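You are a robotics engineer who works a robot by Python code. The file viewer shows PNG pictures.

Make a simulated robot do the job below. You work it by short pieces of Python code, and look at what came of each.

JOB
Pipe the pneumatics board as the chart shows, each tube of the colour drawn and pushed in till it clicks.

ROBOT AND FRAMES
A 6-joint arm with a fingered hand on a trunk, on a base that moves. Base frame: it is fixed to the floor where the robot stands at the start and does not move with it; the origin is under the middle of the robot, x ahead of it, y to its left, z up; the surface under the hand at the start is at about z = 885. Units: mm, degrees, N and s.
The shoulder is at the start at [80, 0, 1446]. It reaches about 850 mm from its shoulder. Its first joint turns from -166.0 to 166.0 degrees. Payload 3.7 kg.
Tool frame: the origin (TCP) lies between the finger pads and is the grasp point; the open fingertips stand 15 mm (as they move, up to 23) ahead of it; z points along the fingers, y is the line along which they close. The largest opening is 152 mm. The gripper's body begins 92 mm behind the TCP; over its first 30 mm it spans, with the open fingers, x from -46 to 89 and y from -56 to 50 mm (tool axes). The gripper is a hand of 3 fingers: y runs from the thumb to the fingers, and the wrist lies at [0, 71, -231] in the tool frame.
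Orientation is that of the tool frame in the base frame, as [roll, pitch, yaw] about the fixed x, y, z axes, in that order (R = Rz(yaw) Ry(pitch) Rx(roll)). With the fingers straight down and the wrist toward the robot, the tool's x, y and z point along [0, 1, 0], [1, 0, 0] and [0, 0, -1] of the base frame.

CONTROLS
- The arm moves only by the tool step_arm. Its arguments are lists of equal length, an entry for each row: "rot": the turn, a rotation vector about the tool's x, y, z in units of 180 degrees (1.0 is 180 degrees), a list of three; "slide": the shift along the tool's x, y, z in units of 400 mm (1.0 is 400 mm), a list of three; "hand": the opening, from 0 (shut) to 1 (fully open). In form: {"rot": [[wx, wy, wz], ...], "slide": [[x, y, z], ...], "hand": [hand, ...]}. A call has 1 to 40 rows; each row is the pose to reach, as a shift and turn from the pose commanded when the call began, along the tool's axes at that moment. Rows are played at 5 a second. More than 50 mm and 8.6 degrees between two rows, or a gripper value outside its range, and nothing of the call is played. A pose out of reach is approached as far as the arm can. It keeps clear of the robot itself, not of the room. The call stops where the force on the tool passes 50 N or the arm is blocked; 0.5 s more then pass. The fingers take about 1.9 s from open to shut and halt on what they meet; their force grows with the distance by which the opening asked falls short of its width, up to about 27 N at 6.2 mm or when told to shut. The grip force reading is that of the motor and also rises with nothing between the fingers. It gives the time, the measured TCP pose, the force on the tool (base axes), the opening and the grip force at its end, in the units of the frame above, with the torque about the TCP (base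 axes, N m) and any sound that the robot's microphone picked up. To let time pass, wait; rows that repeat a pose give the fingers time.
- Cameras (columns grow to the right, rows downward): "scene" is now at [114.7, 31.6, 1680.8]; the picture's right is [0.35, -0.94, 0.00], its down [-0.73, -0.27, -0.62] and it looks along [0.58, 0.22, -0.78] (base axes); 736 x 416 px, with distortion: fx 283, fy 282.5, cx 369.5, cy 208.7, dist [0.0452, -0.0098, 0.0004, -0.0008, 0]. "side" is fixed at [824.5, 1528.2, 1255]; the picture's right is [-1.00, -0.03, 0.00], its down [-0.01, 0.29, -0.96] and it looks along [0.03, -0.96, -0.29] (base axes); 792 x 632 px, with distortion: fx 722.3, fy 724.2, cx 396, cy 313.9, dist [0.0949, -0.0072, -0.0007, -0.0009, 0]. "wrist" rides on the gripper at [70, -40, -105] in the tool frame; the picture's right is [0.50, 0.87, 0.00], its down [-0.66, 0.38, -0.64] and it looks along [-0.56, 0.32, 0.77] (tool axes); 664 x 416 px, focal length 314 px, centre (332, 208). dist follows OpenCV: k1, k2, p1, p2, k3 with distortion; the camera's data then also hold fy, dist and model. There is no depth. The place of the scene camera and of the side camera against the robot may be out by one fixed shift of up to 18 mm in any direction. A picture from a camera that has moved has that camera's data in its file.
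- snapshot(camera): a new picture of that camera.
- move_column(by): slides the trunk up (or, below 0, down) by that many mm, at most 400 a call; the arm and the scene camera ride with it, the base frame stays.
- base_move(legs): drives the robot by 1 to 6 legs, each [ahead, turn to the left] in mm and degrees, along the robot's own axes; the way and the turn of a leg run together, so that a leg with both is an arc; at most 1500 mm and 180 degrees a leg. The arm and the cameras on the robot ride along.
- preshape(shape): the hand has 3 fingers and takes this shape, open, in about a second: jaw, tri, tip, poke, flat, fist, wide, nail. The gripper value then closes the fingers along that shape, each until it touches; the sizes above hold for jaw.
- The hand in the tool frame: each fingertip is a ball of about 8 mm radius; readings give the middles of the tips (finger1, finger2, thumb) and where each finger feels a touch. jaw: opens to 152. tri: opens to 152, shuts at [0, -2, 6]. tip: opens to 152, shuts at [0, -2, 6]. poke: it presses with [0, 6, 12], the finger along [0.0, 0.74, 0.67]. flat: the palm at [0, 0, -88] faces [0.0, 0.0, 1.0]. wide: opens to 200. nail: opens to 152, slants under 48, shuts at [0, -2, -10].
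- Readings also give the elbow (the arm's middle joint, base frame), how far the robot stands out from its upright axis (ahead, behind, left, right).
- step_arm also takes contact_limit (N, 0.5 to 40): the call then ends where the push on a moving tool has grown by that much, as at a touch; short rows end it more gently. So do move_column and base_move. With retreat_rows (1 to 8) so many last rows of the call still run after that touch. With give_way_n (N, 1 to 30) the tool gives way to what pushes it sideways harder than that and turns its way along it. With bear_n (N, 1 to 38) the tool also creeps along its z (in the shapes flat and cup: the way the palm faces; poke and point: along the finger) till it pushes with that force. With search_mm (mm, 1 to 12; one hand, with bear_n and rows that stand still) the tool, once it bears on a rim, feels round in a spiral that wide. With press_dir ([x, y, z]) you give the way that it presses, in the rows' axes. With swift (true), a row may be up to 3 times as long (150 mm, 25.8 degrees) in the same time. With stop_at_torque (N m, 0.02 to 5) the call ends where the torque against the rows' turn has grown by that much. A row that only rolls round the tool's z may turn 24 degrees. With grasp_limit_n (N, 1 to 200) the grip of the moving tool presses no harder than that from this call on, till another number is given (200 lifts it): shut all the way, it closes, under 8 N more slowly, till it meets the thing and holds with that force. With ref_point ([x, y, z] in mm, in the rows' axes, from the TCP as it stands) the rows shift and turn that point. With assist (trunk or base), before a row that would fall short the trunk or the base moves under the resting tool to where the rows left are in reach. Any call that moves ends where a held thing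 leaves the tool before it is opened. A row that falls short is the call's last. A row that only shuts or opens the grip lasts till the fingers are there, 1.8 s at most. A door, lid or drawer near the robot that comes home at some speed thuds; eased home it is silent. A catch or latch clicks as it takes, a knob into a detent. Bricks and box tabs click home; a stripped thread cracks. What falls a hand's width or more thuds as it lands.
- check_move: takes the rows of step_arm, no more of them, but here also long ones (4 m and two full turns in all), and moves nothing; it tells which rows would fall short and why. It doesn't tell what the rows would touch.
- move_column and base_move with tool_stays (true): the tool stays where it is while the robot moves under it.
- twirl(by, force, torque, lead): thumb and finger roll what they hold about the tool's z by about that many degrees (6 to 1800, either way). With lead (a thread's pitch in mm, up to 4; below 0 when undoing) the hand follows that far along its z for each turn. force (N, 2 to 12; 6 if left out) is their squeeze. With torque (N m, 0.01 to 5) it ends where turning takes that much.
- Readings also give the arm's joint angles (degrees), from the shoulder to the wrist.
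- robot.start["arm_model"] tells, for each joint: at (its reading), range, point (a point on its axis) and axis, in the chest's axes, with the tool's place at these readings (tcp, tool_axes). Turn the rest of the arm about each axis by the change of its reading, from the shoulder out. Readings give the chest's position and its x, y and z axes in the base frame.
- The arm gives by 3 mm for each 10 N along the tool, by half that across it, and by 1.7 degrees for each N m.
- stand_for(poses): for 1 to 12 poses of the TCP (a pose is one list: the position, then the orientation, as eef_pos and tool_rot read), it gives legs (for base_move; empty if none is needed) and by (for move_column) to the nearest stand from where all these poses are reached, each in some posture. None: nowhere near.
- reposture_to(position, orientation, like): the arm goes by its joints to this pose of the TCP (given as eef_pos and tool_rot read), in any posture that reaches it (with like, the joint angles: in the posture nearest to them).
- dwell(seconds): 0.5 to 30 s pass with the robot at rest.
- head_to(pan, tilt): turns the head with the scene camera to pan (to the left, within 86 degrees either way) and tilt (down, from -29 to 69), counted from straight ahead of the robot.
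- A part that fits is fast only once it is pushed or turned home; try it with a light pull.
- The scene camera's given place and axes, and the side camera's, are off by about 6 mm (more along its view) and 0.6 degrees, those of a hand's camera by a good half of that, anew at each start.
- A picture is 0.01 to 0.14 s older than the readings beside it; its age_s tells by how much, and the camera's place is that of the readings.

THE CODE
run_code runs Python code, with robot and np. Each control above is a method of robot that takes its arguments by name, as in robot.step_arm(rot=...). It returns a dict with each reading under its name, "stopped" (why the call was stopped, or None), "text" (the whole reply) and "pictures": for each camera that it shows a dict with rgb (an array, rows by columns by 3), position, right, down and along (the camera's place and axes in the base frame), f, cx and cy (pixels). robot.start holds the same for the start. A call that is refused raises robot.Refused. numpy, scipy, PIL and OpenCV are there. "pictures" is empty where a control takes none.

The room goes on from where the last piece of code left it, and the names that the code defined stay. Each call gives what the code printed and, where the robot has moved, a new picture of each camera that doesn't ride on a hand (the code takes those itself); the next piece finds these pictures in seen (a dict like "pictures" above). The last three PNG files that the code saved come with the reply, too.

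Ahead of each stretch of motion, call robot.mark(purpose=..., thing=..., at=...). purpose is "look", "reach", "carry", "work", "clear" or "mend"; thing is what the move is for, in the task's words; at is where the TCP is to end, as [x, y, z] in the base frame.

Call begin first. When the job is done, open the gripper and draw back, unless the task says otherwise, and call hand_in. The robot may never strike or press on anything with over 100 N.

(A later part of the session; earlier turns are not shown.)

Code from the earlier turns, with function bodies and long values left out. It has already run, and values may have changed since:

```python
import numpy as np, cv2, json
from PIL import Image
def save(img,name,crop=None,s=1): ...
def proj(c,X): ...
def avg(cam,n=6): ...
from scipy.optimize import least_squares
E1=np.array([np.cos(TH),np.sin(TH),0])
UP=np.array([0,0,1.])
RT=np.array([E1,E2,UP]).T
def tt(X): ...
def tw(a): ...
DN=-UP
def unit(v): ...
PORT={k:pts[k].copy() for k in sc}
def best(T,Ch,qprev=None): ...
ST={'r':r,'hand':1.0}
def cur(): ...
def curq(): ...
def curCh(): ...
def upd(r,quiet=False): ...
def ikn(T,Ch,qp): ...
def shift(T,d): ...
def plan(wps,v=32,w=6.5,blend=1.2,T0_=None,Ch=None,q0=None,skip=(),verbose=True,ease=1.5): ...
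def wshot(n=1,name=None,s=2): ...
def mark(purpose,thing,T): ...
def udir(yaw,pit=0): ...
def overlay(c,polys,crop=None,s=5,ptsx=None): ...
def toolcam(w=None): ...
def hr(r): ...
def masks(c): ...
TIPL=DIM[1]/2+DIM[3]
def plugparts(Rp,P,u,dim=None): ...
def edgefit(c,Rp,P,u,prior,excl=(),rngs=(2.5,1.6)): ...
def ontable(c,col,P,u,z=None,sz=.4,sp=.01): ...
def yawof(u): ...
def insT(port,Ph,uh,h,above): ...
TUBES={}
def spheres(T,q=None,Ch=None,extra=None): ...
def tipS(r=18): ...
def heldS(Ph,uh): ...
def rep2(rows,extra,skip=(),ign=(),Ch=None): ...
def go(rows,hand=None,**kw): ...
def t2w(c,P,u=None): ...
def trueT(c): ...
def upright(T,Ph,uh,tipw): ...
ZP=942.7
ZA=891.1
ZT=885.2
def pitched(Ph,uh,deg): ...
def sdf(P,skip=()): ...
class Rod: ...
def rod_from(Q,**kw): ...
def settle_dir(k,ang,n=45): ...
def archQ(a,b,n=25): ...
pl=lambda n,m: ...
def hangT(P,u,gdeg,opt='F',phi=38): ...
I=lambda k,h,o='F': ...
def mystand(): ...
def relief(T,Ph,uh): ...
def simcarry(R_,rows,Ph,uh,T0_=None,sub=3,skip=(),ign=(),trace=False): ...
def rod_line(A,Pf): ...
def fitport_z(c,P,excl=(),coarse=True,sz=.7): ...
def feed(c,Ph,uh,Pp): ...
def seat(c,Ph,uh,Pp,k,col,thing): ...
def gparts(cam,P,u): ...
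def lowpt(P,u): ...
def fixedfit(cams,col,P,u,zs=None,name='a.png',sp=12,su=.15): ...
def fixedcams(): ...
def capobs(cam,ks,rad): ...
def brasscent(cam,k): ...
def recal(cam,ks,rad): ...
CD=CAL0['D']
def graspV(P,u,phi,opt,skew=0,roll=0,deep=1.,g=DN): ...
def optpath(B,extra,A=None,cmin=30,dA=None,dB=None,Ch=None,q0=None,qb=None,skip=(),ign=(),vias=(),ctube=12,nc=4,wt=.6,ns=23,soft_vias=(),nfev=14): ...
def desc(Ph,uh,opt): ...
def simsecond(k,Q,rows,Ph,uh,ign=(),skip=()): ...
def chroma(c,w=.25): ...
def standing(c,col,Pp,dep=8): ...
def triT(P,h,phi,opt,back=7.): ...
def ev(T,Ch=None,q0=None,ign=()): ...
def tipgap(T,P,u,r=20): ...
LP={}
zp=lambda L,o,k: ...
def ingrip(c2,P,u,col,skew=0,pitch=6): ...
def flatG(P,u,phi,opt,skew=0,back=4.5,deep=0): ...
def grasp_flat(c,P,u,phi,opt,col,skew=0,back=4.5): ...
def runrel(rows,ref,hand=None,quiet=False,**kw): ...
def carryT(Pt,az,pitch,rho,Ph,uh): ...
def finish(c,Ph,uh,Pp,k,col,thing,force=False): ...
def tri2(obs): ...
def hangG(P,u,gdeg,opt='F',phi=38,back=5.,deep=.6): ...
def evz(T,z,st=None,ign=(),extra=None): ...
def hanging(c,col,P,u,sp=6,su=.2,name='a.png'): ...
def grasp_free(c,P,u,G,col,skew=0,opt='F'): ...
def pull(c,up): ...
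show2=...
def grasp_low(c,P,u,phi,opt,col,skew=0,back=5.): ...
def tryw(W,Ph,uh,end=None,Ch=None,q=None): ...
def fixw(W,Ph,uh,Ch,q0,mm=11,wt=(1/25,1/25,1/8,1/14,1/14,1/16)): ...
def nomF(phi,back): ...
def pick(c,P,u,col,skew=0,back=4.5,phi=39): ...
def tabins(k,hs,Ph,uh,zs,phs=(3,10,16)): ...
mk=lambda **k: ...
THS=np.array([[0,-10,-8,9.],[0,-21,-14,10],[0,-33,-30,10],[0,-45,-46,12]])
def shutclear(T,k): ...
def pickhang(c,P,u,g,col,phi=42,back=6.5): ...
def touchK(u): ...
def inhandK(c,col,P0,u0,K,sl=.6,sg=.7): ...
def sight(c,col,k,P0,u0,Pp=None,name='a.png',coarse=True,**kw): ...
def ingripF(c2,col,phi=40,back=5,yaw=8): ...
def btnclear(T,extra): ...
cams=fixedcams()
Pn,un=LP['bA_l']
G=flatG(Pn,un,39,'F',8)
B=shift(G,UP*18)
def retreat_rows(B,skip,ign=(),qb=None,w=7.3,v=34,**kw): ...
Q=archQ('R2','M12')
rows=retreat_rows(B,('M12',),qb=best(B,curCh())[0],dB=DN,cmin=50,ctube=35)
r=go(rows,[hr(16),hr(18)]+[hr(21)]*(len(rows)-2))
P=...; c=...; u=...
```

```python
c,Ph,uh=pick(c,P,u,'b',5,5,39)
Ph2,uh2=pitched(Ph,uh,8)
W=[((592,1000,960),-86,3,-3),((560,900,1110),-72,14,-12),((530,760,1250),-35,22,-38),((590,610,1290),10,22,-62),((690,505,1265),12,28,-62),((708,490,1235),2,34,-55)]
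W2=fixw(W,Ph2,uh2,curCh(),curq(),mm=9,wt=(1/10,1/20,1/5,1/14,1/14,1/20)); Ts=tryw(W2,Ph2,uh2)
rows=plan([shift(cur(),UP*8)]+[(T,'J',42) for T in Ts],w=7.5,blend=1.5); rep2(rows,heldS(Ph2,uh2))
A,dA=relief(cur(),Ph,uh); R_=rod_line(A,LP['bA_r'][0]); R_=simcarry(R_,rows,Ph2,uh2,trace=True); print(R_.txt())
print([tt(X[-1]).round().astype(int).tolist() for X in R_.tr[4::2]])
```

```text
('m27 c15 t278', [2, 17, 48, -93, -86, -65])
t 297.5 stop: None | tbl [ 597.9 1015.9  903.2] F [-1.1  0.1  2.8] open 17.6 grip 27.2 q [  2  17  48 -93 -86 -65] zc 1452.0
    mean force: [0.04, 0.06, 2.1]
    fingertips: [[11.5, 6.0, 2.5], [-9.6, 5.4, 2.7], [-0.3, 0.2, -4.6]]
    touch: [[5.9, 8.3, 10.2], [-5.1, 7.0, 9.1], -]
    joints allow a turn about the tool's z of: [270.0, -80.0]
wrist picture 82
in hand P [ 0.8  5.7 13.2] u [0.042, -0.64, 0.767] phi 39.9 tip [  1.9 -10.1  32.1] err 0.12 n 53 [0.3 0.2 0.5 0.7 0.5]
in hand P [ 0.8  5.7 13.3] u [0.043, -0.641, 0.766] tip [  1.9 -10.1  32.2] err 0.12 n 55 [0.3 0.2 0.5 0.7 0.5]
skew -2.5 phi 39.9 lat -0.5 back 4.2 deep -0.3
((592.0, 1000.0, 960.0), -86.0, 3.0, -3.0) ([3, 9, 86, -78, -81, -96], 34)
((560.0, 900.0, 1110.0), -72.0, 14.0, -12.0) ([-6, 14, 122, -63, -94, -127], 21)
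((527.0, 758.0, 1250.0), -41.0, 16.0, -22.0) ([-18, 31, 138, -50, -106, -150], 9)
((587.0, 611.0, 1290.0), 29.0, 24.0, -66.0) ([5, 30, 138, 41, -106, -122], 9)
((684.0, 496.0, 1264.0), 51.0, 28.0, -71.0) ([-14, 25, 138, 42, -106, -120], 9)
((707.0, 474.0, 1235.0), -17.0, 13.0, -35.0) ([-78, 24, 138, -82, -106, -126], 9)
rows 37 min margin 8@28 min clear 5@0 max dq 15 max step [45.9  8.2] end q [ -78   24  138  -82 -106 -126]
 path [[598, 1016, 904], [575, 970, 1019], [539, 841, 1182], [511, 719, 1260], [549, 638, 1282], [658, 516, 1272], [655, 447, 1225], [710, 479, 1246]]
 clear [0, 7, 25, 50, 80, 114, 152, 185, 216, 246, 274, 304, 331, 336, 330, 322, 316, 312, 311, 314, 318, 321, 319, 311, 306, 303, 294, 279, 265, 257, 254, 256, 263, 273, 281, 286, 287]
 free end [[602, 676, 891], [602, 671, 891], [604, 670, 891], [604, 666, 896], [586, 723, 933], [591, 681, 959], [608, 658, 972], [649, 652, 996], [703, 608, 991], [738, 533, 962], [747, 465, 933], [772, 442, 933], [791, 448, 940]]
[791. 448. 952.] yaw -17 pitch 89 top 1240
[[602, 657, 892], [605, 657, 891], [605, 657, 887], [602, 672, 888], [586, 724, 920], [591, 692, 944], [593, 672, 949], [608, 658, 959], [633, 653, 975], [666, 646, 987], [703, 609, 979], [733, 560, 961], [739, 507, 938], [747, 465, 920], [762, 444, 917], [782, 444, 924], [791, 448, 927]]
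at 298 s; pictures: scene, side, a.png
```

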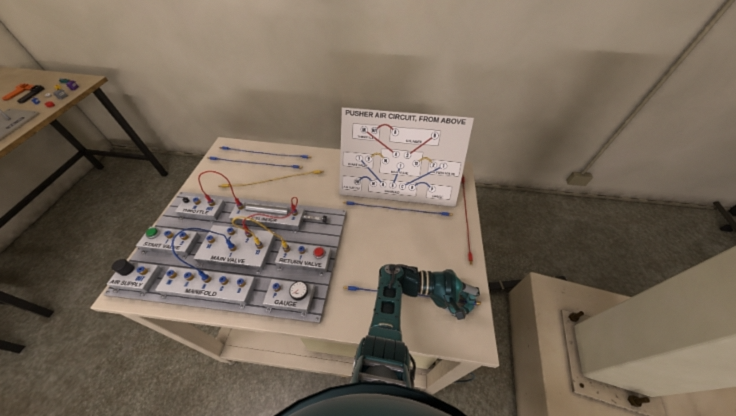

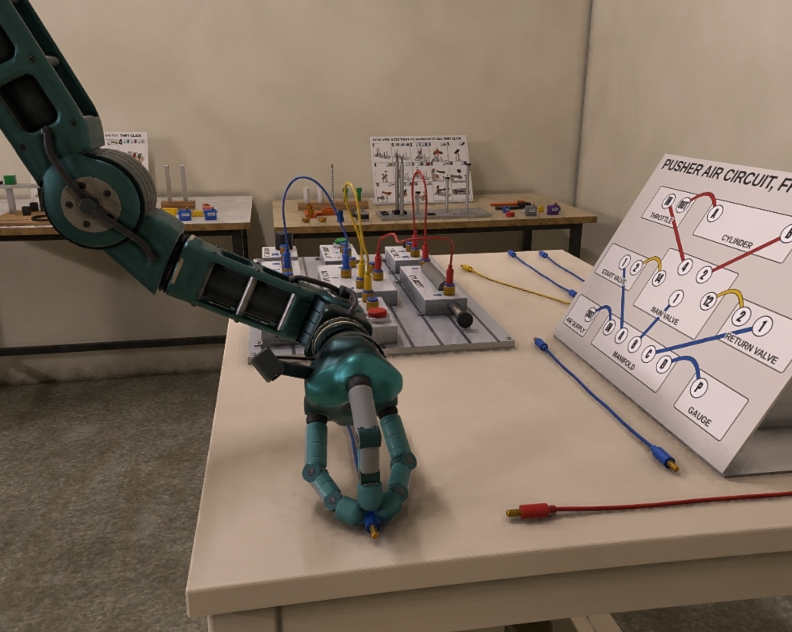

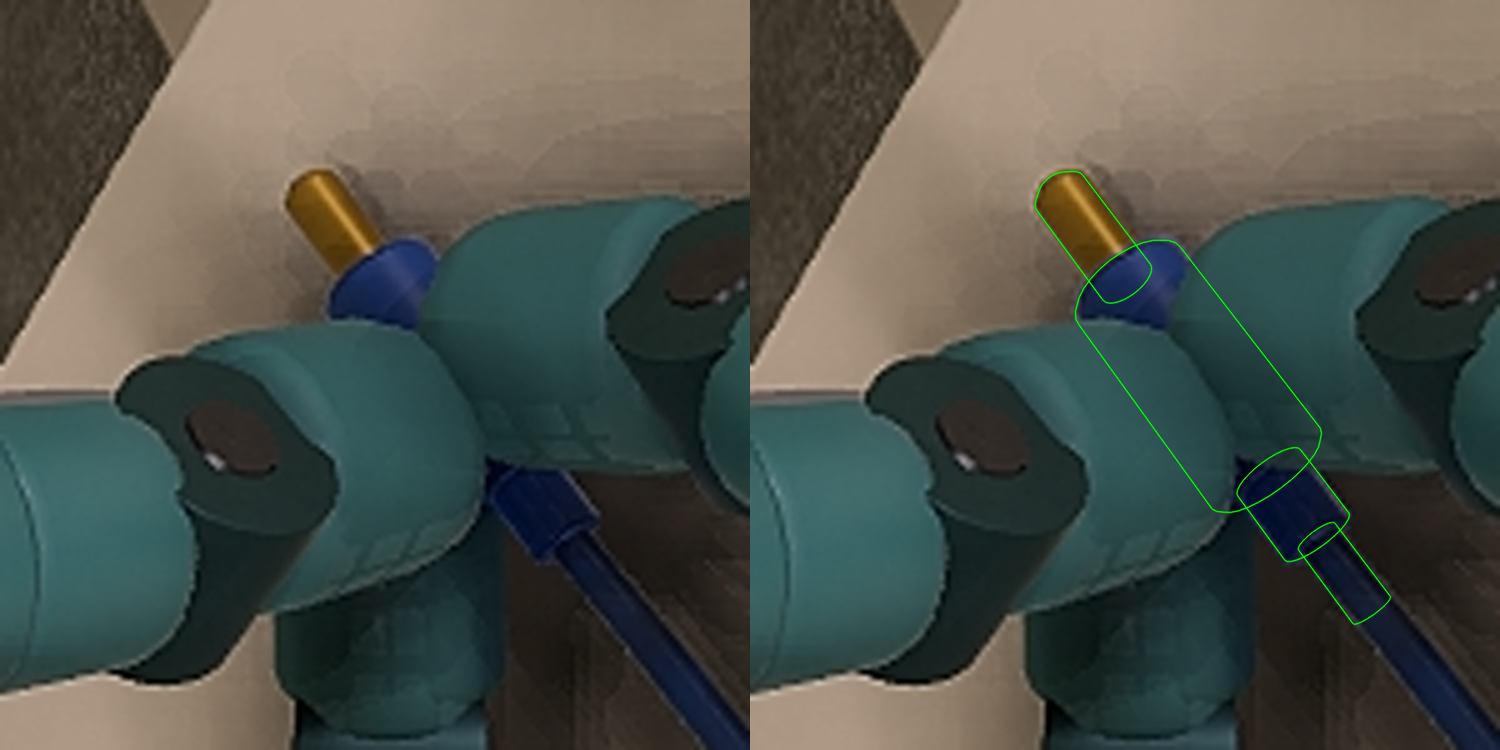

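```python
W=[((592,1000,960),-86,3,-3),((560,900,1110),-68,14,-12),((535,750,1250),-25,18,-40),((590,590,1290),22,24,-66),((685,445,1262),32,26,-72),((702,405,1232),28,27,-68)]
W2=fixw(W,Ph2,uh2,curCh(),curq(),mm=8,wt=(1/10,1/20,1/5,1/8,1/14,1/20)); Ts=tryw(W2,Ph2,uh2)
rows=plan([shift(cur(),UP*8)]+[(T,'J',42) for T in Ts],w=7.5,blend=1.5); rep2(rows,heldS(Ph2,uh2))
dz=-97; Ch2=shift(curCh(),UP*dz); T1=shift(rows[-1],UP*dz); q1=ikn(rows[-1],curCh(),np.array([-30,20,135,10,-105,-120]))
Ph3,uh3=pitched(Ph,uh,14); Hv=insT(PORT['R1'],Ph3,uh3,-51,11)
Wb=[((655,440,1062),8,48,-58),((556,510,1008),-10,80,-42)]
Wb2=fixw(Wb,Ph3,uh3,Ch2,q1,mm=7,wt=(1/10,1/20,1/5,1/8,1/14,1/20)); Tb=tryw(Wb2,Ph3,uh3,Hv,Ch2,q1)
rowsb=plan([(T,'J',34) for T in Tb]+[(Hv,'J',20)],T0_=T1,Ch=Ch2,q0=q1,w=7.5,blend=1.3,skip=('R1',)); rep2(rowsb,heldS(Ph3,uh3),('R1',))
R_=rod_line(A,LP['bA_r'][0]); R_=simcarry(R_,rows+[shift(rows[-1],UP*dz*t) for t in (0,0,.25,.5,.75,1)]+rowsb,Ph2,uh2,skip=('R1',)); print(R_.txt())
print([tt(X[-1]).round().astype(int).tolist() for X in R_.tr[4::2]])
```

```text
((592.0, 1000.0, 960.0), -86.0, 3.0, -3.0) ([3, 9, 86, -78, -81, -96], 34)
((560.0, 900.0, 1110.0), -68.0, 14.0, -12.0) ([-5, 12, 124, -60, -91, -129], 23)
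((530.0, 745.0, 1250.0), -29.0, 16.0, -13.0) ([-17, 32, 139, -39, -107, -162], 8)
((587.0, 590.0, 1290.0), 27.0, 26.0, -68.0) ([0, 30, 139, 35, -108, -117], 7)
((680.0, 438.0, 1261.0), 40.0, 30.0, -69.0) ([-30, 26, 139, 18, -107, -114], 8)
((701.0, 399.0, 1232.0), 29.0, 32.0, -62.0) ([-46, 24, 139, -6, -107, -113], 8)
rows 31 min margin 7@21 min clear 5@0 max dq 13 max step [41.8  7.5] end q [ -46   24  139   -6 -107 -113]
 path [[598, 1016, 904], [585, 988, 985], [557, 898, 1120], [531, 783, 1227], [519, 696, 1262], [550, 624, 1280], [618, 523, 1284], [691, 415, 1246]]
 clear [0, 7, 25, 50, 80, 113, 147, 181, 212, 240, 267, 293, 319, 328, 328, 322, 315, 310, 308, 311, 311, 313, 313, 306, 300, 299, 302, 285, 270, 264, 263]
((655.0, 440.0, 1062.0), 8.0, 45.0, -61.0) ([-38, 19, 131, -6, -108, -102], 7)
((554.0, 505.0, 1008.0), -8.0, 85.0, -27.0) ([-20, 52, 55, 11, -108, -125], 7)
end ([-14, 52, 46, 14, -102, -116], 13)
rows 15 min margin 6@8 min clear 18@8 max dq 13 max step [31.4  7.5] end q [ -14   52   46   14 -102 -116]
 path [[695, 409, 1142], [674, 426, 1110], [642, 446, 1064], [595, 453, 1027], [560, 476, 1009], [540, 509, 1006], [520, 528, 988], [514, 532, 982]]
 clear [178, 167, 144, 123, 102, 81, 51, 28, 18, 21, 27, 27, 25, 20, 19]
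 tubes [97, 86, 70, 60, 48, 28, 12, -7, -2, -7, 5, 20, 23, 24, 24]
[767. 465. 850.] yaw -15 pitch 49 top 1017
[[602, 657, 892], [604, 657, 891], [604, 657, 887], [603, 667, 888], [597, 728, 909], [604, 700, 942], [606, 675, 948], [616, 653, 957], [636, 638, 973], [664, 625, 988], [694, 578, 983], [734, 518, 969], [771, 465, 947], [783, 446, 942], [783, 445, 942], [785, 445, 894], [785, 445, 846], [779, 447, 835], [761, 457, 802], [750, 461, 779], [764, 460, 782], [775, 460, 804], [781, 458, 818], [781, 460, 830]]
at 298 s; pictures: none, as the robot has not moved
```

```python
mark('carry','blue tube to return valve port 1',Hv)
r=go(rows,0)
if r and not r['stopped']:
    c=wshot(2); Ph,uh=ingripF(c,'b',48,4.5)
    tabins('R1',(-56,-52,-48),Ph,uh,(1330,1350,1370,1390),(1,3,6))
```

```text
t 304.0 stop: None | tbl [ 692.4  411.6 1242.7] F [ 0.1  0.9 -0.4] open 17.5 grip 26.6 q [ -45   24  139   -5 -107 -113] zc 1452.0
    fingertips: [[8.9, 5.5, 2.9], [-9.6, 5.4, 2.7], [-0.3, 0.2, -4.6]]
    touch: [[4.9, 6.9, 9.2], [-5.2, 6.9, 7.2], -]
    joints allow a turn about the tool's z of: [10.0, -60.0]
wrist picture 83
in hand P [ 0.4  4.2 12. ] u [-0.0, -0.809, 0.588] phi 54.0 tip [  0.4 -15.7  26.5] err 0.16 n 61 [0.3 0.2 0.4 1.  0.8]
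in hand P [ 0.4  4.3 11.9] u [0.006, -0.815, 0.58] tip [  0.6 -15.8  26.2] err 0.16 n 61 [0.3 0.2 0.4 1.  0.8]
skew -0.4 phi 54.6 lat -0.4 back 4.4 deep 0.7
R1 -56 ['c1(10) t36', 'c0(10) t38', 'c-1(10) t40'] [(1330, 6), (1350, 9), (1370, 8), (1390, -99)]
R1 -52 ['c1(10) t33', 'c0(10) t35', 'c-1(10) t37'] [(1330, 8), (1350, 3), (1370, -99), (1390, -99)]
R1 -48 ['c2(10) t30', 'c0(10) t32', 'c-1(10) t34'] [(1330, -99), (1350, -99), (1370, -99), (1390, -99)]
at 304 s; pictures: scene, side, a.png
```

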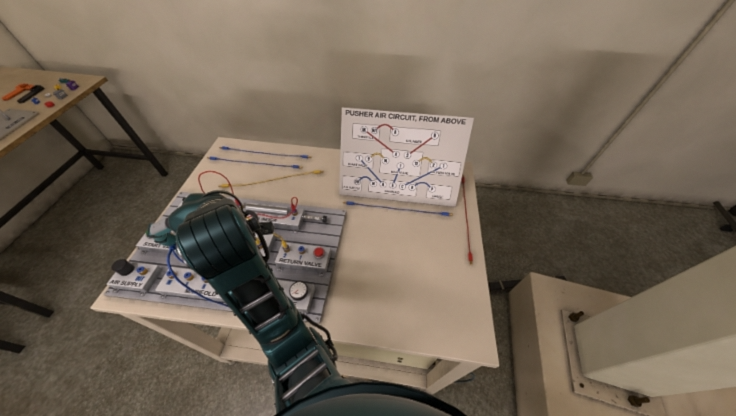

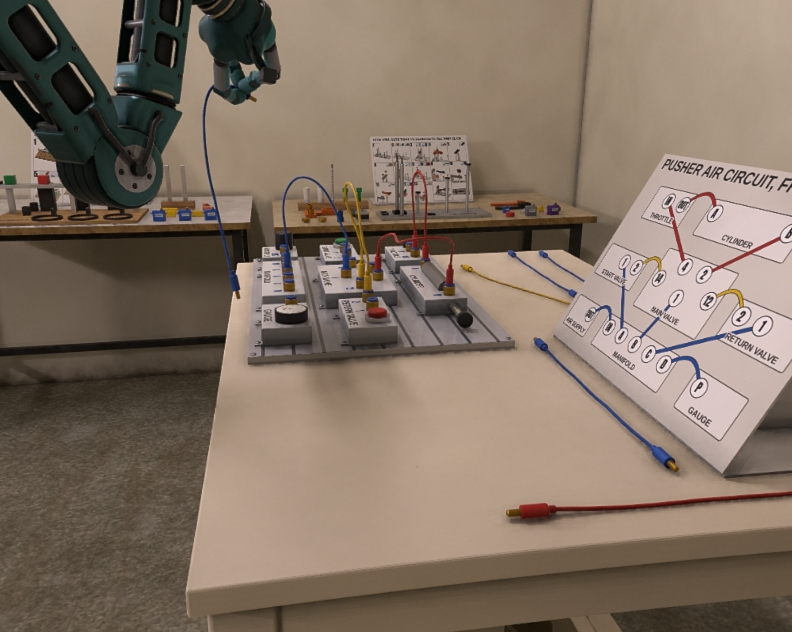

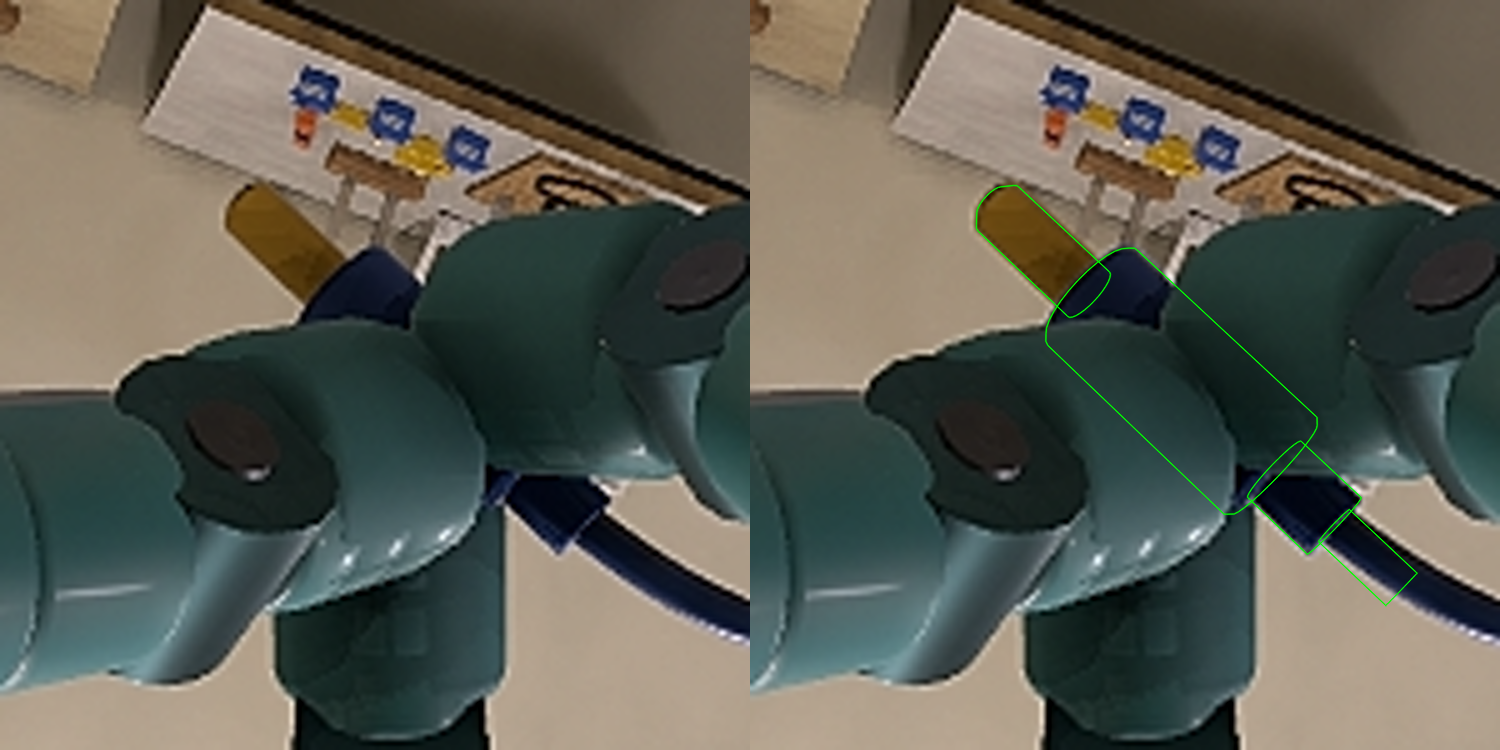

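```python
cams=fixedcams(); save(cams[1]['rgb'],'b.png',(170,60,330,320),4); save(c['rgb'],'c.png',None,2); save(cams[0]['rgb'],'a.png',(130,180,330,350),5)
for e2 in (380,420,460,500):
    f=lambda a:proj(cams[1],[tw([a[0],e2,a[1]])])[0]-(236,285); print(e2,least_squares(f,[740,940]).x)
print(ST['r']['elbow'],tt(np.array(ST['r']['elbow'])))
```

```text
380 [726.3 933.6]
420 [724.5 944. ]
460 [722.7 954.5]
500 [720.9 965. ]
[1174.1, 675.9, 1157.0] [ 841.   656.8 1157. ]
at 308 s; pictures: b.png, c.png, a.png
```

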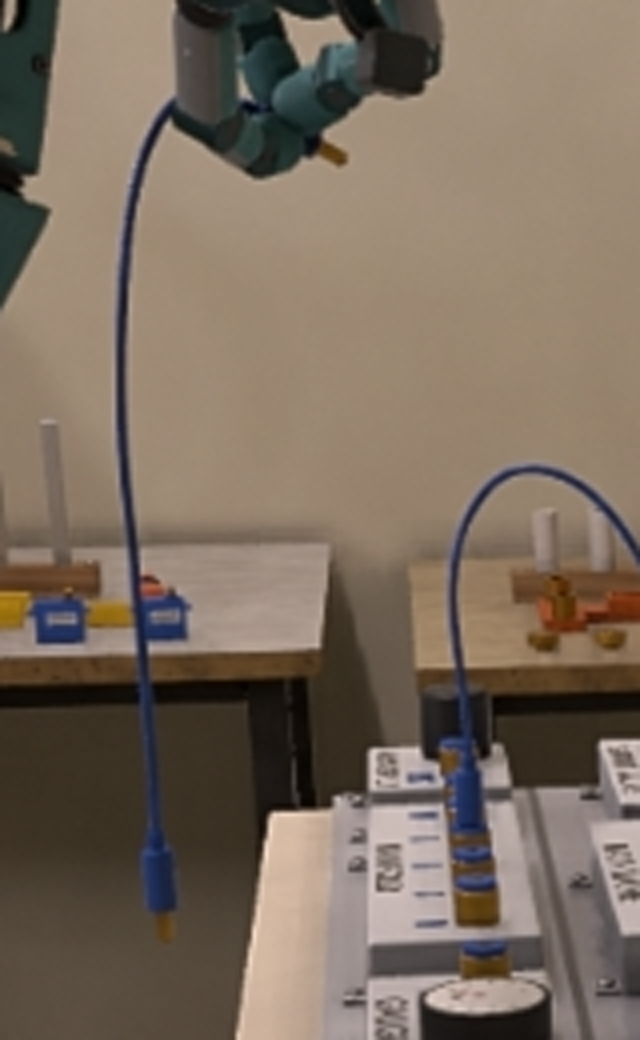

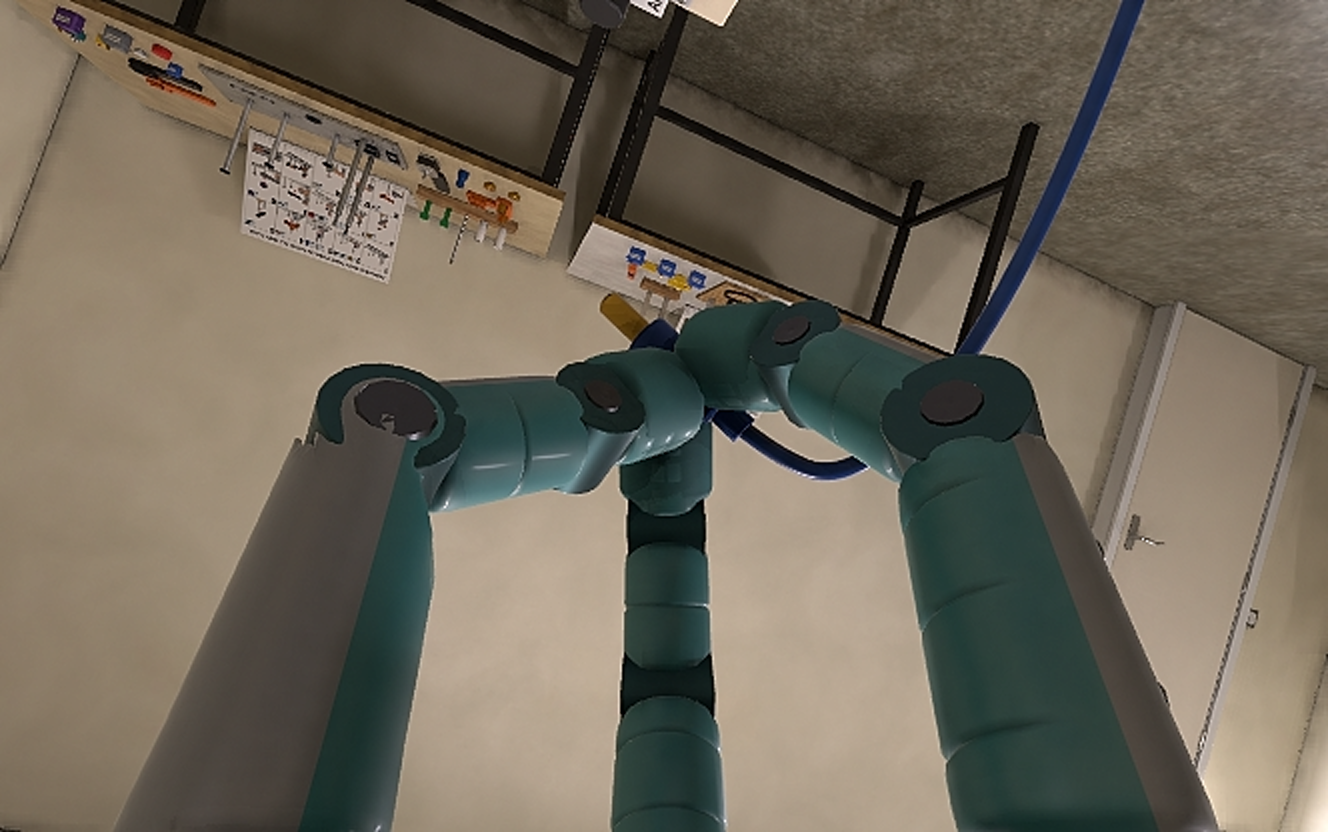

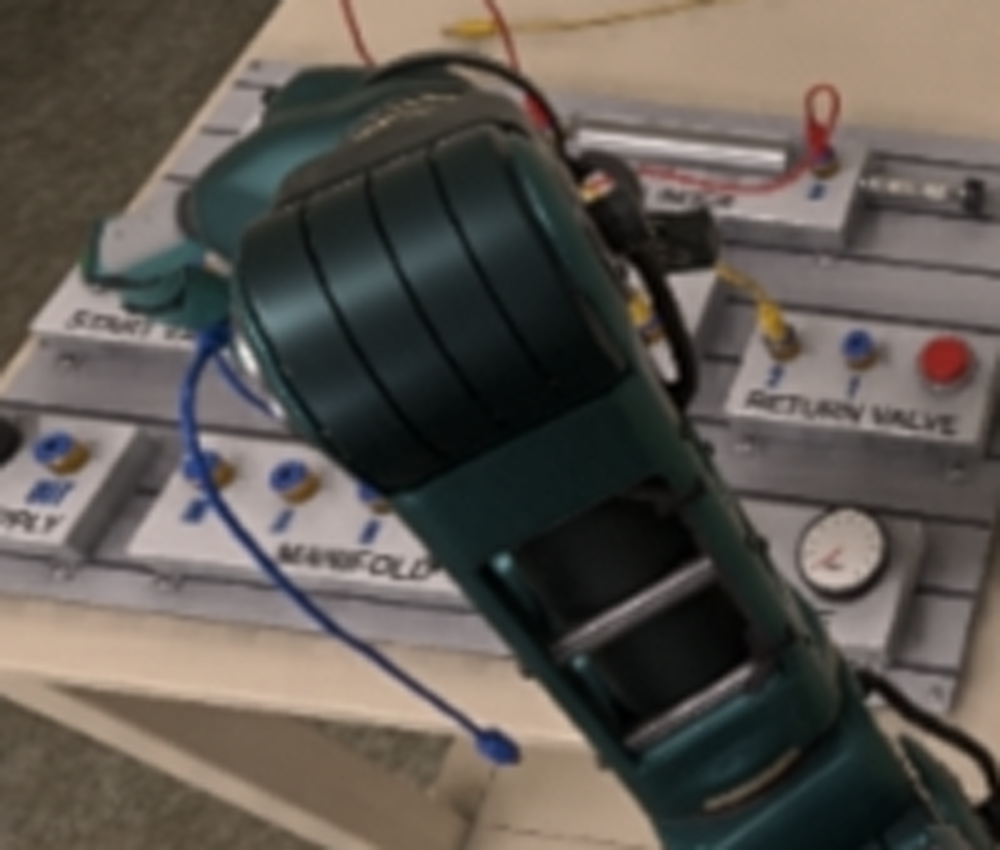

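```python
import time
for i in range(4):
    d=avg('side',1); m=masks(dict(CD,rgb=d['rgb'])); b=m['b'][268:292,185:245]; print(185+(b.sum(0)*np.arange(60)).sum()/b.sum(),end=' '); time.sleep(.25)
P=tri2([(cams[0],(229,329)),(cams[1],(210,279))])
Ph3,uh3=pitched(Ph,uh,2.5); dz=1335-curCh()[2,3]; Ch2=shift(curCh(),UP*dz); T1=shift(cur(),UP*dz); q1=curq()
Hv=insT(PORT['R1'],Ph3,uh3,-53,11)
Wb=[((665,465,1062),5,40,-55),((562,520,1010),-10,78,-40)]
Wb2=fixw(Wb,Ph3,uh3,Ch2,q1,mm=6,wt=(1/10,1/6,1/5,1/10,1/14,1/20)); Tb=tryw(Wb2,Ph3,uh3,Hv,Ch2,q1)
mk=lambda **k:plan([(T,'J',34) for T in Tb]+[(Hv,'J',20)],w=7.5,blend=1.3,skip=('R1',),**k)
rowsb=mk(T0_=T1,Ch=Ch2,q0=q1); rep2(rowsb,heldS(Ph3,uh3),('R1',))
for dzz in (0,-26,-38): print(ev(shift(Hv,UP*dzz),Ch2,q0=np.array([-14,52,46,14,-102,-116])),btnclear(shift(Hv,UP*dzz),THS).round())
print(tt(np.array(ST['r']['elbow']))+[0,0,dz])
```

```text
208.99093137406217 208.999908907345 208.97084988505202 208.96626463698328 tri [766.5 407.6 951.6] [-0.1 -2.3 -1.5  0.6]
((665.0, 465.0, 1062.0), 5.0, 36.0, -59.0) ([-38, 16, 140, -9, -109, -103], 6)
((557.0, 519.0, 1009.0), -4.0, 80.0, -14.0) ([-22, 59, 46, 7, -109, -139], 6)
end ([-13, 53, 47, 16, -106, -111], 9)
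rows 19 min margin 5@5 min clear 13@9 max dq 12 max step [30.2  7.5] end q [ -13   53   47   16 -106 -111]
 path [[691, 413, 1124], [676, 442, 1097], [649, 468, 1059], [603, 463, 1022], [568, 473, 1002], [550, 498, 1002], [543, 521, 1008], [532, 526, 996], [519, 531, 984], [515, 533, 981]]
 clear [164, 154, 137, 115, 94, 78, 56, 32, 16, 13, 20, 32, 38, 34, 30, 24, 18, 15, 15]
 tubes [86, 80, 77, 78, 68, 45, 23, 9, -12, -2, -7, 4, 12, 16, 22, 25, 25, 26, 27]
('m8 c26 t26', [-13, 53, 47, 16, -106, -111]) 15.0
('m14 c14 t35', [-13, 53, 42, 16, -101, -113]) 6.0
('m17 c11 t40', [-13, 53, 38, 16, -98, -114]) 6.0
[ 841.   656.8 1040. ]
at 311 s; pictures: none, as the robot has not moved
```

```python
dz=1345-curCh()[2,3]; Ch2=shift(curCh(),UP*dz); T1=shift(cur(),UP*dz)
Hv=insT(PORT['R1'],Ph3,uh3,-53,11)
Wb=[((695,460,1095),20,28,-66),((650,505,1050),10,38,-58),((600,522,1025),5,52,-55),((560,525,1005),0,68,-50),((535,524,992),-5,81,-46)]
Wb2=fixw(Wb,Ph3,uh3,Ch2,q1,mm=5,wt=(1/8,1/5,1/6,1/12,1/20,1/8)); Tb=tryw(Wb2,Ph3,uh3,Hv,Ch2,q1)
mk=lambda **k:plan([(T,'J',32) for T in Tb]+[(Hv,'J',18)],w=7.5,blend=1.3,skip=('R1',),**k)
rowsb=mk(T0_=T1,Ch=Ch2,q0=q1); rep2(rowsb,heldS(Ph3,uh3),('R1',))
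for dzz in (0,-26,-38): print(ev(shift(Hv,UP*dzz),Ch2,q0=np.array([-14,52,46,14,-102,-116])))
print([round(btnclear(T,THS)) for T in rowsb])
```

```text
((695.0, 460.0, 1095.0), 23.0, 34.0, -66.0) ([-31, 16, 142, 10, -108, -107], 5)
((650.0, 505.0, 1050.0), 10.0, 38.0, -58.0) ([-26, 14, 137, 4, -106, -111], 9)
((600.0, 522.0, 1025.0), 5.0, 50.0, -55.0) ([-20, 23, 120, 7, -110, -112], 5)
((560.0, 525.0, 1005.0), 1.0, 60.0, -50.0) ([-17, 31, 101, 8, -110, -114], 5)
((535.0, 524.0, 992.0), -4.0, 81.0, -46.0) ([-14, 45, 67, 13, -110, -112], 5)
end ([-13, 53, 45, 16, -104, -112], 11)
rows 15 min margin 4@9 min clear 15@14 max dq 13 max step [34.4  8.2] end q [ -13   53   45   16 -104 -112]
 path [[692, 414, 1134], [688, 451, 1110], [662, 496, 1074], [617, 522, 1042], [561, 532, 1014], [533, 532, 998], [518, 532, 986], [515, 533, 981]]
 clear [174, 165, 154, 132, 109, 91, 81, 67, 50, 42, 33, 26, 19, 16, 15]
 tubes [91, 87, 87, 91, 89, 83, 73, 50, 36, 31, 33, 32, 29, 27, 27]
('m10 c26 t26', [-13, 53, 45, 16, -104, -112])
('m16 c14 t35', [-13, 53, 39, 16, -98, -113])
('m14 c11 t40', [-13, 54, 35, 16, -95, -114])
[219, 207, 190, 177, 156, 131, 102, 74, 55, 42, 33, 26, 19, 16, 15]
at 311 s; pictures: none, as the robot has not moved
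```

```python
r=upd(robot.move_column(by=dz))
if not r['stopped'] and r['gripper_force']>20:
    rowsb=mk(); r=go(rowsb,0)
    if r and not r['stopped']:
        c=wshot(3); Ph,uh,Pp=sight(c,'b','R1',Ph3,uh3)
        B=upright(trueT(c),Ph,uh,Pp); print('h',yawof(B[:3,2]),[(ev(shift(B,DN*z)),round(btnclear(shift(B,DN*z),THS)),shutclear(shift(B,DN*z),'R1')) for z in (14,20)])
```

```text
t 315.1 stop: None | tbl [ 691.9  410.7 1135.6] F [0.4 0.2 0. ] open 17.5 grip 26.7 q [ -45   24  139   -5 -107 -113] zc 1346.0
    fingertips: [[8.9, 5.5, 2.9], [-9.6, 5.4, 2.7], [-0.3, 0.2, -4.6]]
    touch: [[5.4, 6.4, 8.6], [-4.9, 7.5, 8.0], -]
rows 15 min margin 5@10 min clear 15@14 max dq 13 max step [34.4  8.2] end q [ -13   52   45   16 -104 -112]
t 318.7 stop: None | tbl [515.7 535.6 981.4] F [-0.8 -0.4 -0.1] open 17.4 grip 27.4 q [ -13   52   47   16 -105 -112] zc 1346.0
    fingertips: [[8.9, 5.5, 2.9], [-9.6, 5.4, 2.7], [-0.3, 0.2, -4.6]]
    touch: [[5.4, 7.0, 8.6], [-5.3, 6.1, 8.4], -]
    joints allow a turn about the tool's z of: [20.0, -70.0]
wrist picture 84
in hand P [ 0.6  3.5 11.3] u [0.068, -0.917, 0.394] phi 66.8 tip [  2.3 -19.1  21. ] err 0.18 n 52 [0.3 0.2 0.4 2.3 1.6]
in hand P [ 0.7  3.4 11.1] u [0.088, -0.927, 0.365] tip [  2.9 -19.5  20.1] err 0.19 n 51 [0.3 0.2 0.5 2.1 1.4]
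skew -5.1 phi 68.5 lat -0.1 back 5.0 deep 0.6
port [522.9 523.4 943.2] map [522.6 523.2 942.7] err 0.11 n 145 | tip-port [-0.9  8.6 11.6] tilt [-3.3 11.8]
h -55.54885508897859 [(None, 8, 'shut c3(47) thumb [13.0, 6.0, 3.0, 8.0] t44'), (None, 8, 'shut c-1(47) thumb [9.0, -0.0, -1.0, 7.0] t44')]
at 319 s; pictures: scene, side, a.png
```

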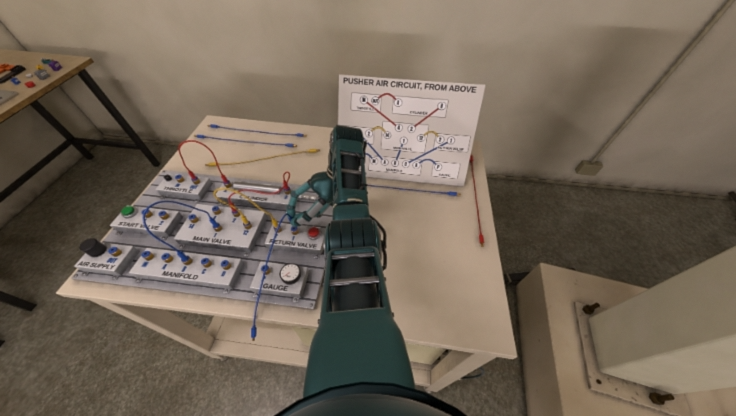

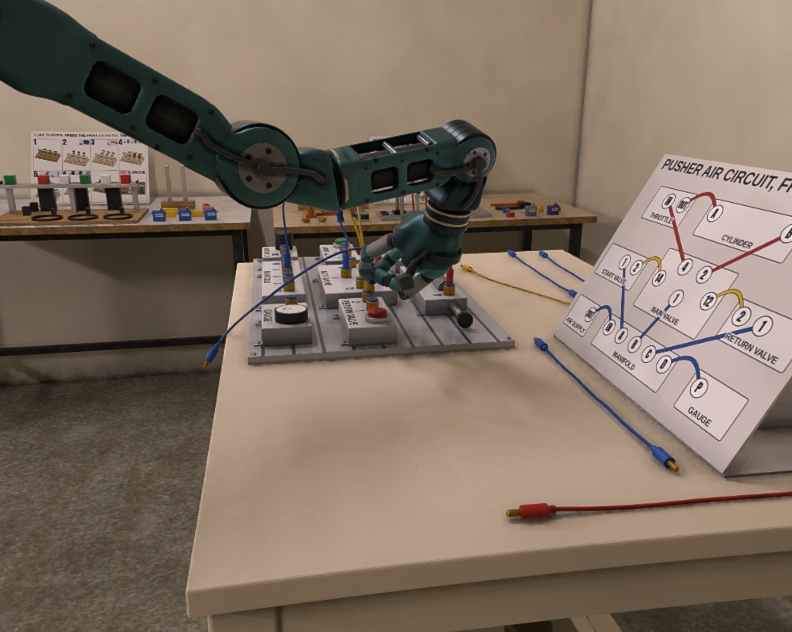

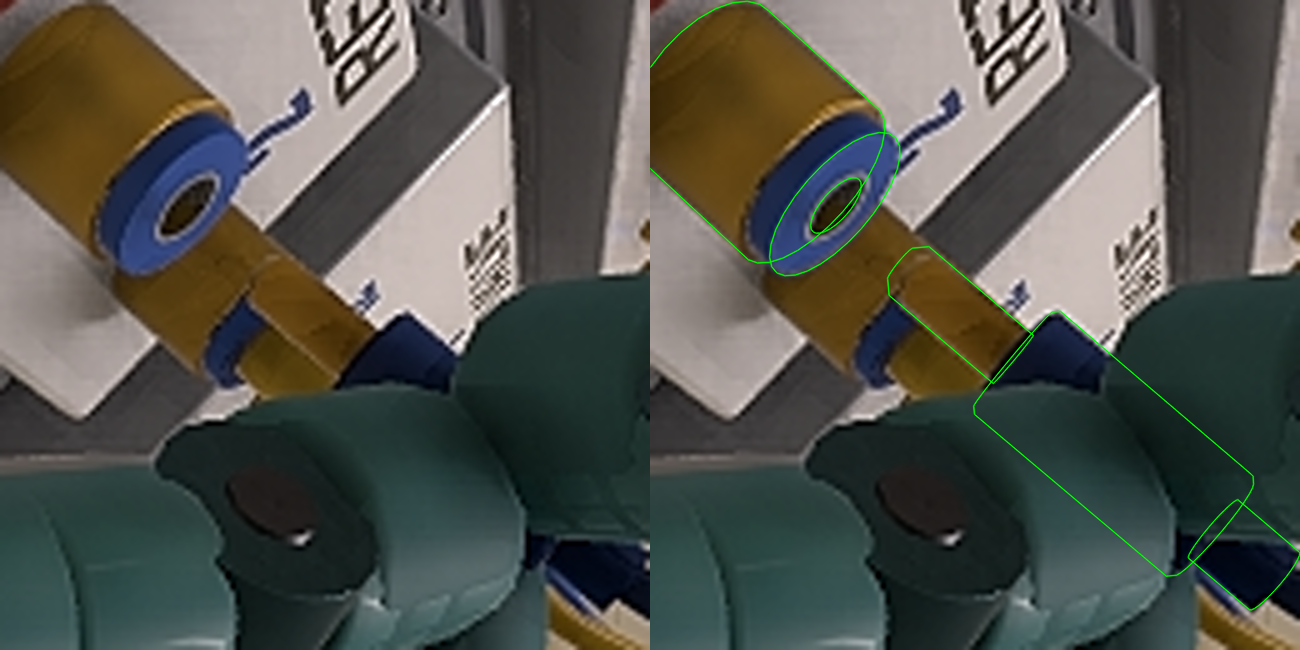

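```python
c=wshot(10); cr=(280,135,390,245)
K=touchK(uh); Rp=toolcam(); out=[]
for phi0 in (58,66):
    P0,u0=nomF(phi0,4.6); P0=K+u0*((P0-K)@u0); s_=np.array([-1.,0,0]); g_=np.cross(s_,u0)
    def pr(P,u):
        d=(P-K)-u*((P-K)@u); return np.r_[d@s_/.5,d@g_/.7,(P-P0)@u0/2,np.degrees(u@s_)/1.,np.degrees(u@g_)/12]
    P_,u_=P0,u0
    for i in range(3): P_,u_,e,n,sd_=edgefit(c,Rp,P_,u_,pr)
    print(P_,u_,e,n,sd_); desc(P_,u_,'F'); out.append((P_,u_))
g=np.clip((c['rgb'].astype(float)/255)**.6*255,0,255).astype(np.uint8); cg=dict(c,rgb=g)
Image.fromarray(np.concatenate([overlay(cg,[],cr,7),overlay(cg,plugparts(Rp,*out[1]),cr,7)],1)).save('a.png')
```

```text
wrist picture 85
[ 0.1  4.2 12.3] [-0.  -0.8  0.5] 0.23253323033031847 64 [0.2 0.2 0.4 1.  0.8]
skew 1.1 phi 57.6 lat -0.2 back 4.7 deep 0.2
[ 0.4  3.9 11.7] [ 0.  -0.9  0.5] 0.3612977895358753 64 [0.2 0.2 0.4 1.  0.8]
skew -0.2 phi 60.3 lat -0.4 back 4.7 deep 0.6
at 321 s; pictures: a.png
```

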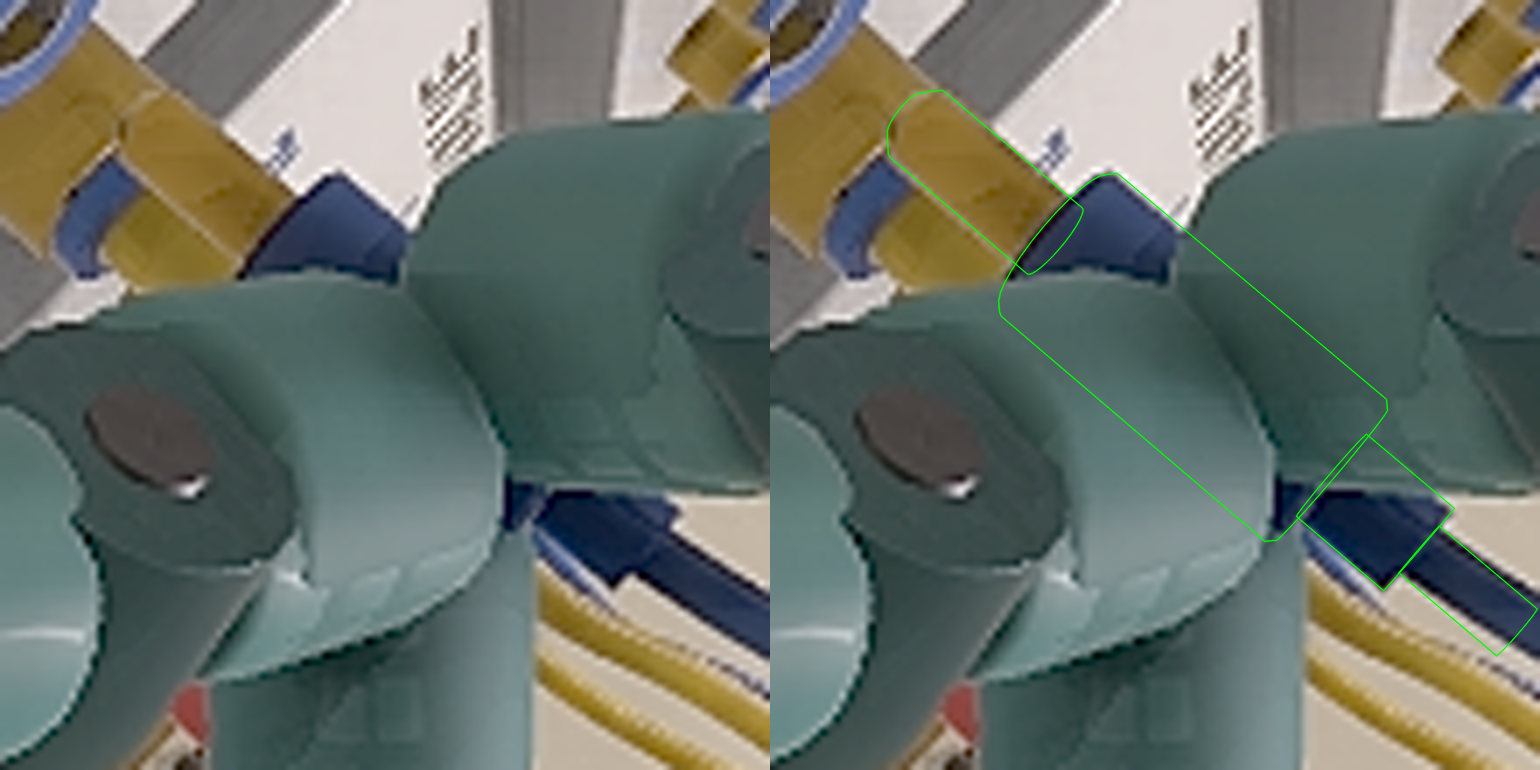

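```python
Ph=(out[0][0]+out[1][0])/2; uh=unit(out[0][1]+out[1][1]); desc(Ph,uh,'F')
Pp,e,n=fitport_z(c,np.r_[Pp[:2],ZP],plugparts(toolcam(),Ph,uh)[:3],coarse=False)
tip,uw=t2w(c,Ph+uh*TIPL,uh); print(tt(Pp),(tip-Pp)@RT,np.degrees(uw@RT)[:2])
B=upright(trueT(c),Ph,uh,Pp); print('h',yawof(B[:3,2]))
for z in (0,14,20,28): print(z,ev(shift(B,DN*z)),round(btnclear(shift(B,DN*z),THS)),shutclear(shift(B,DN*z),'R1'))
```

```text
skew 0.5 phi 58.9 lat -0.3 back 4.7 deep 0.4
[522.8 523.4 943.2] [ 0.2  2.6 11. ] [-2.1  0.9]
h -52.69742630654063
0 ('m14 c20 t30', [-12, 54, 38, 17, -101, -113]) 7 shut c14(47) thumb [22.0, 14.0, 14.0, 20.0] t30
14 ('m13 c13 t36', [-12, 55, 34, 17, -97, -114]) 5 shut c6(46) thumb [13.0, 6.0, 8.0, 15.0] t37
20 ('m11 c11 t40', [-12, 55, 31, 17, -95, -115]) 5 shut c5(46) thumb [11.0, 5.0, 6.0, 11.0] t40
28 ('m6 c10 t41', [-12, 57, 27, 17, -92, -116]) 5 shut c-3(46) thumb [4.0, -3.0, -0.0, 9.0] t42
at 321 s; pictures: none, as the robot has not moved
```

```python
c,Ph,uh,Pp,ok=finish(c,Ph,uh,Pp,'R1','b','blue tube into return valve port 1')
```

```text
t 323.0 stop: stopped in row 9: the force on the tool changed by as much as was asked; the commanded pose now lies on the row's line, as far along as the tool got | tbl [515.7 532.9 962.8] F [-0.3 -0.3  0.2] open 17.4 grip 26.7 q [ -12   55   36   17  -99 -113] zc 1345.9
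    fingertips: [[8.9, 5.5, 2.9], [-9.6, 5.4, 2.7], [-0.3, 0.2, -4.6]]
    touch: [[5.1, 6.4, 8.9], [-5.3, 6.7, 8.0], -]
    joints allow a turn about the tool's z of: [10.0, -70.0]
    stopped in row 9: the force on the tool changed by as much as was asked; the commanded pose now lies on the row's line, as far along as the tool got
wrist picture 86
stem depth about 7.5
t 324.1 stop: None | tbl [516.1 532.  950.8] F [-1.  -0.8 17. ] open 17.4 grip 26.6 q [ -12   57   27   18  -93 -115] zc 1345.3
    fingertips: [[8.9, 5.5, 2.9], [-9.6, 5.4, 2.7], [-0.3, 0.2, -4.6]]
    touch: [[4.4, 7.0, 8.2], [-5.5, 6.1, 8.1], -]
    joints allow a turn about the tool's z of: [0.0, -60.0]
    heard: snap
wrist picture 87
moved [ -0.4   0.4 -13.1]
t 324.9 stop: None | tbl [516.  532.  951.1] F [ 0.8  1.  -0.8] open 17.4 grip 27.2 q [ -12   56   31   17  -95 -114] zc 1345.8
    fingertips: [[8.9, 5.5, 2.9], [-9.6, 5.4, 2.7], [-0.3, 0.2, -4.6]]
    touch: [[4.2, 6.5, 8.4], [-5.0, 6.8, 8.5], -]
    joints allow a turn about the tool's z of: [0.0, -70.0]
wrist picture 88
moved [ 0.5 -0.1  0.5]
seated True
at 325 s; pictures: scene, side, b.png
```

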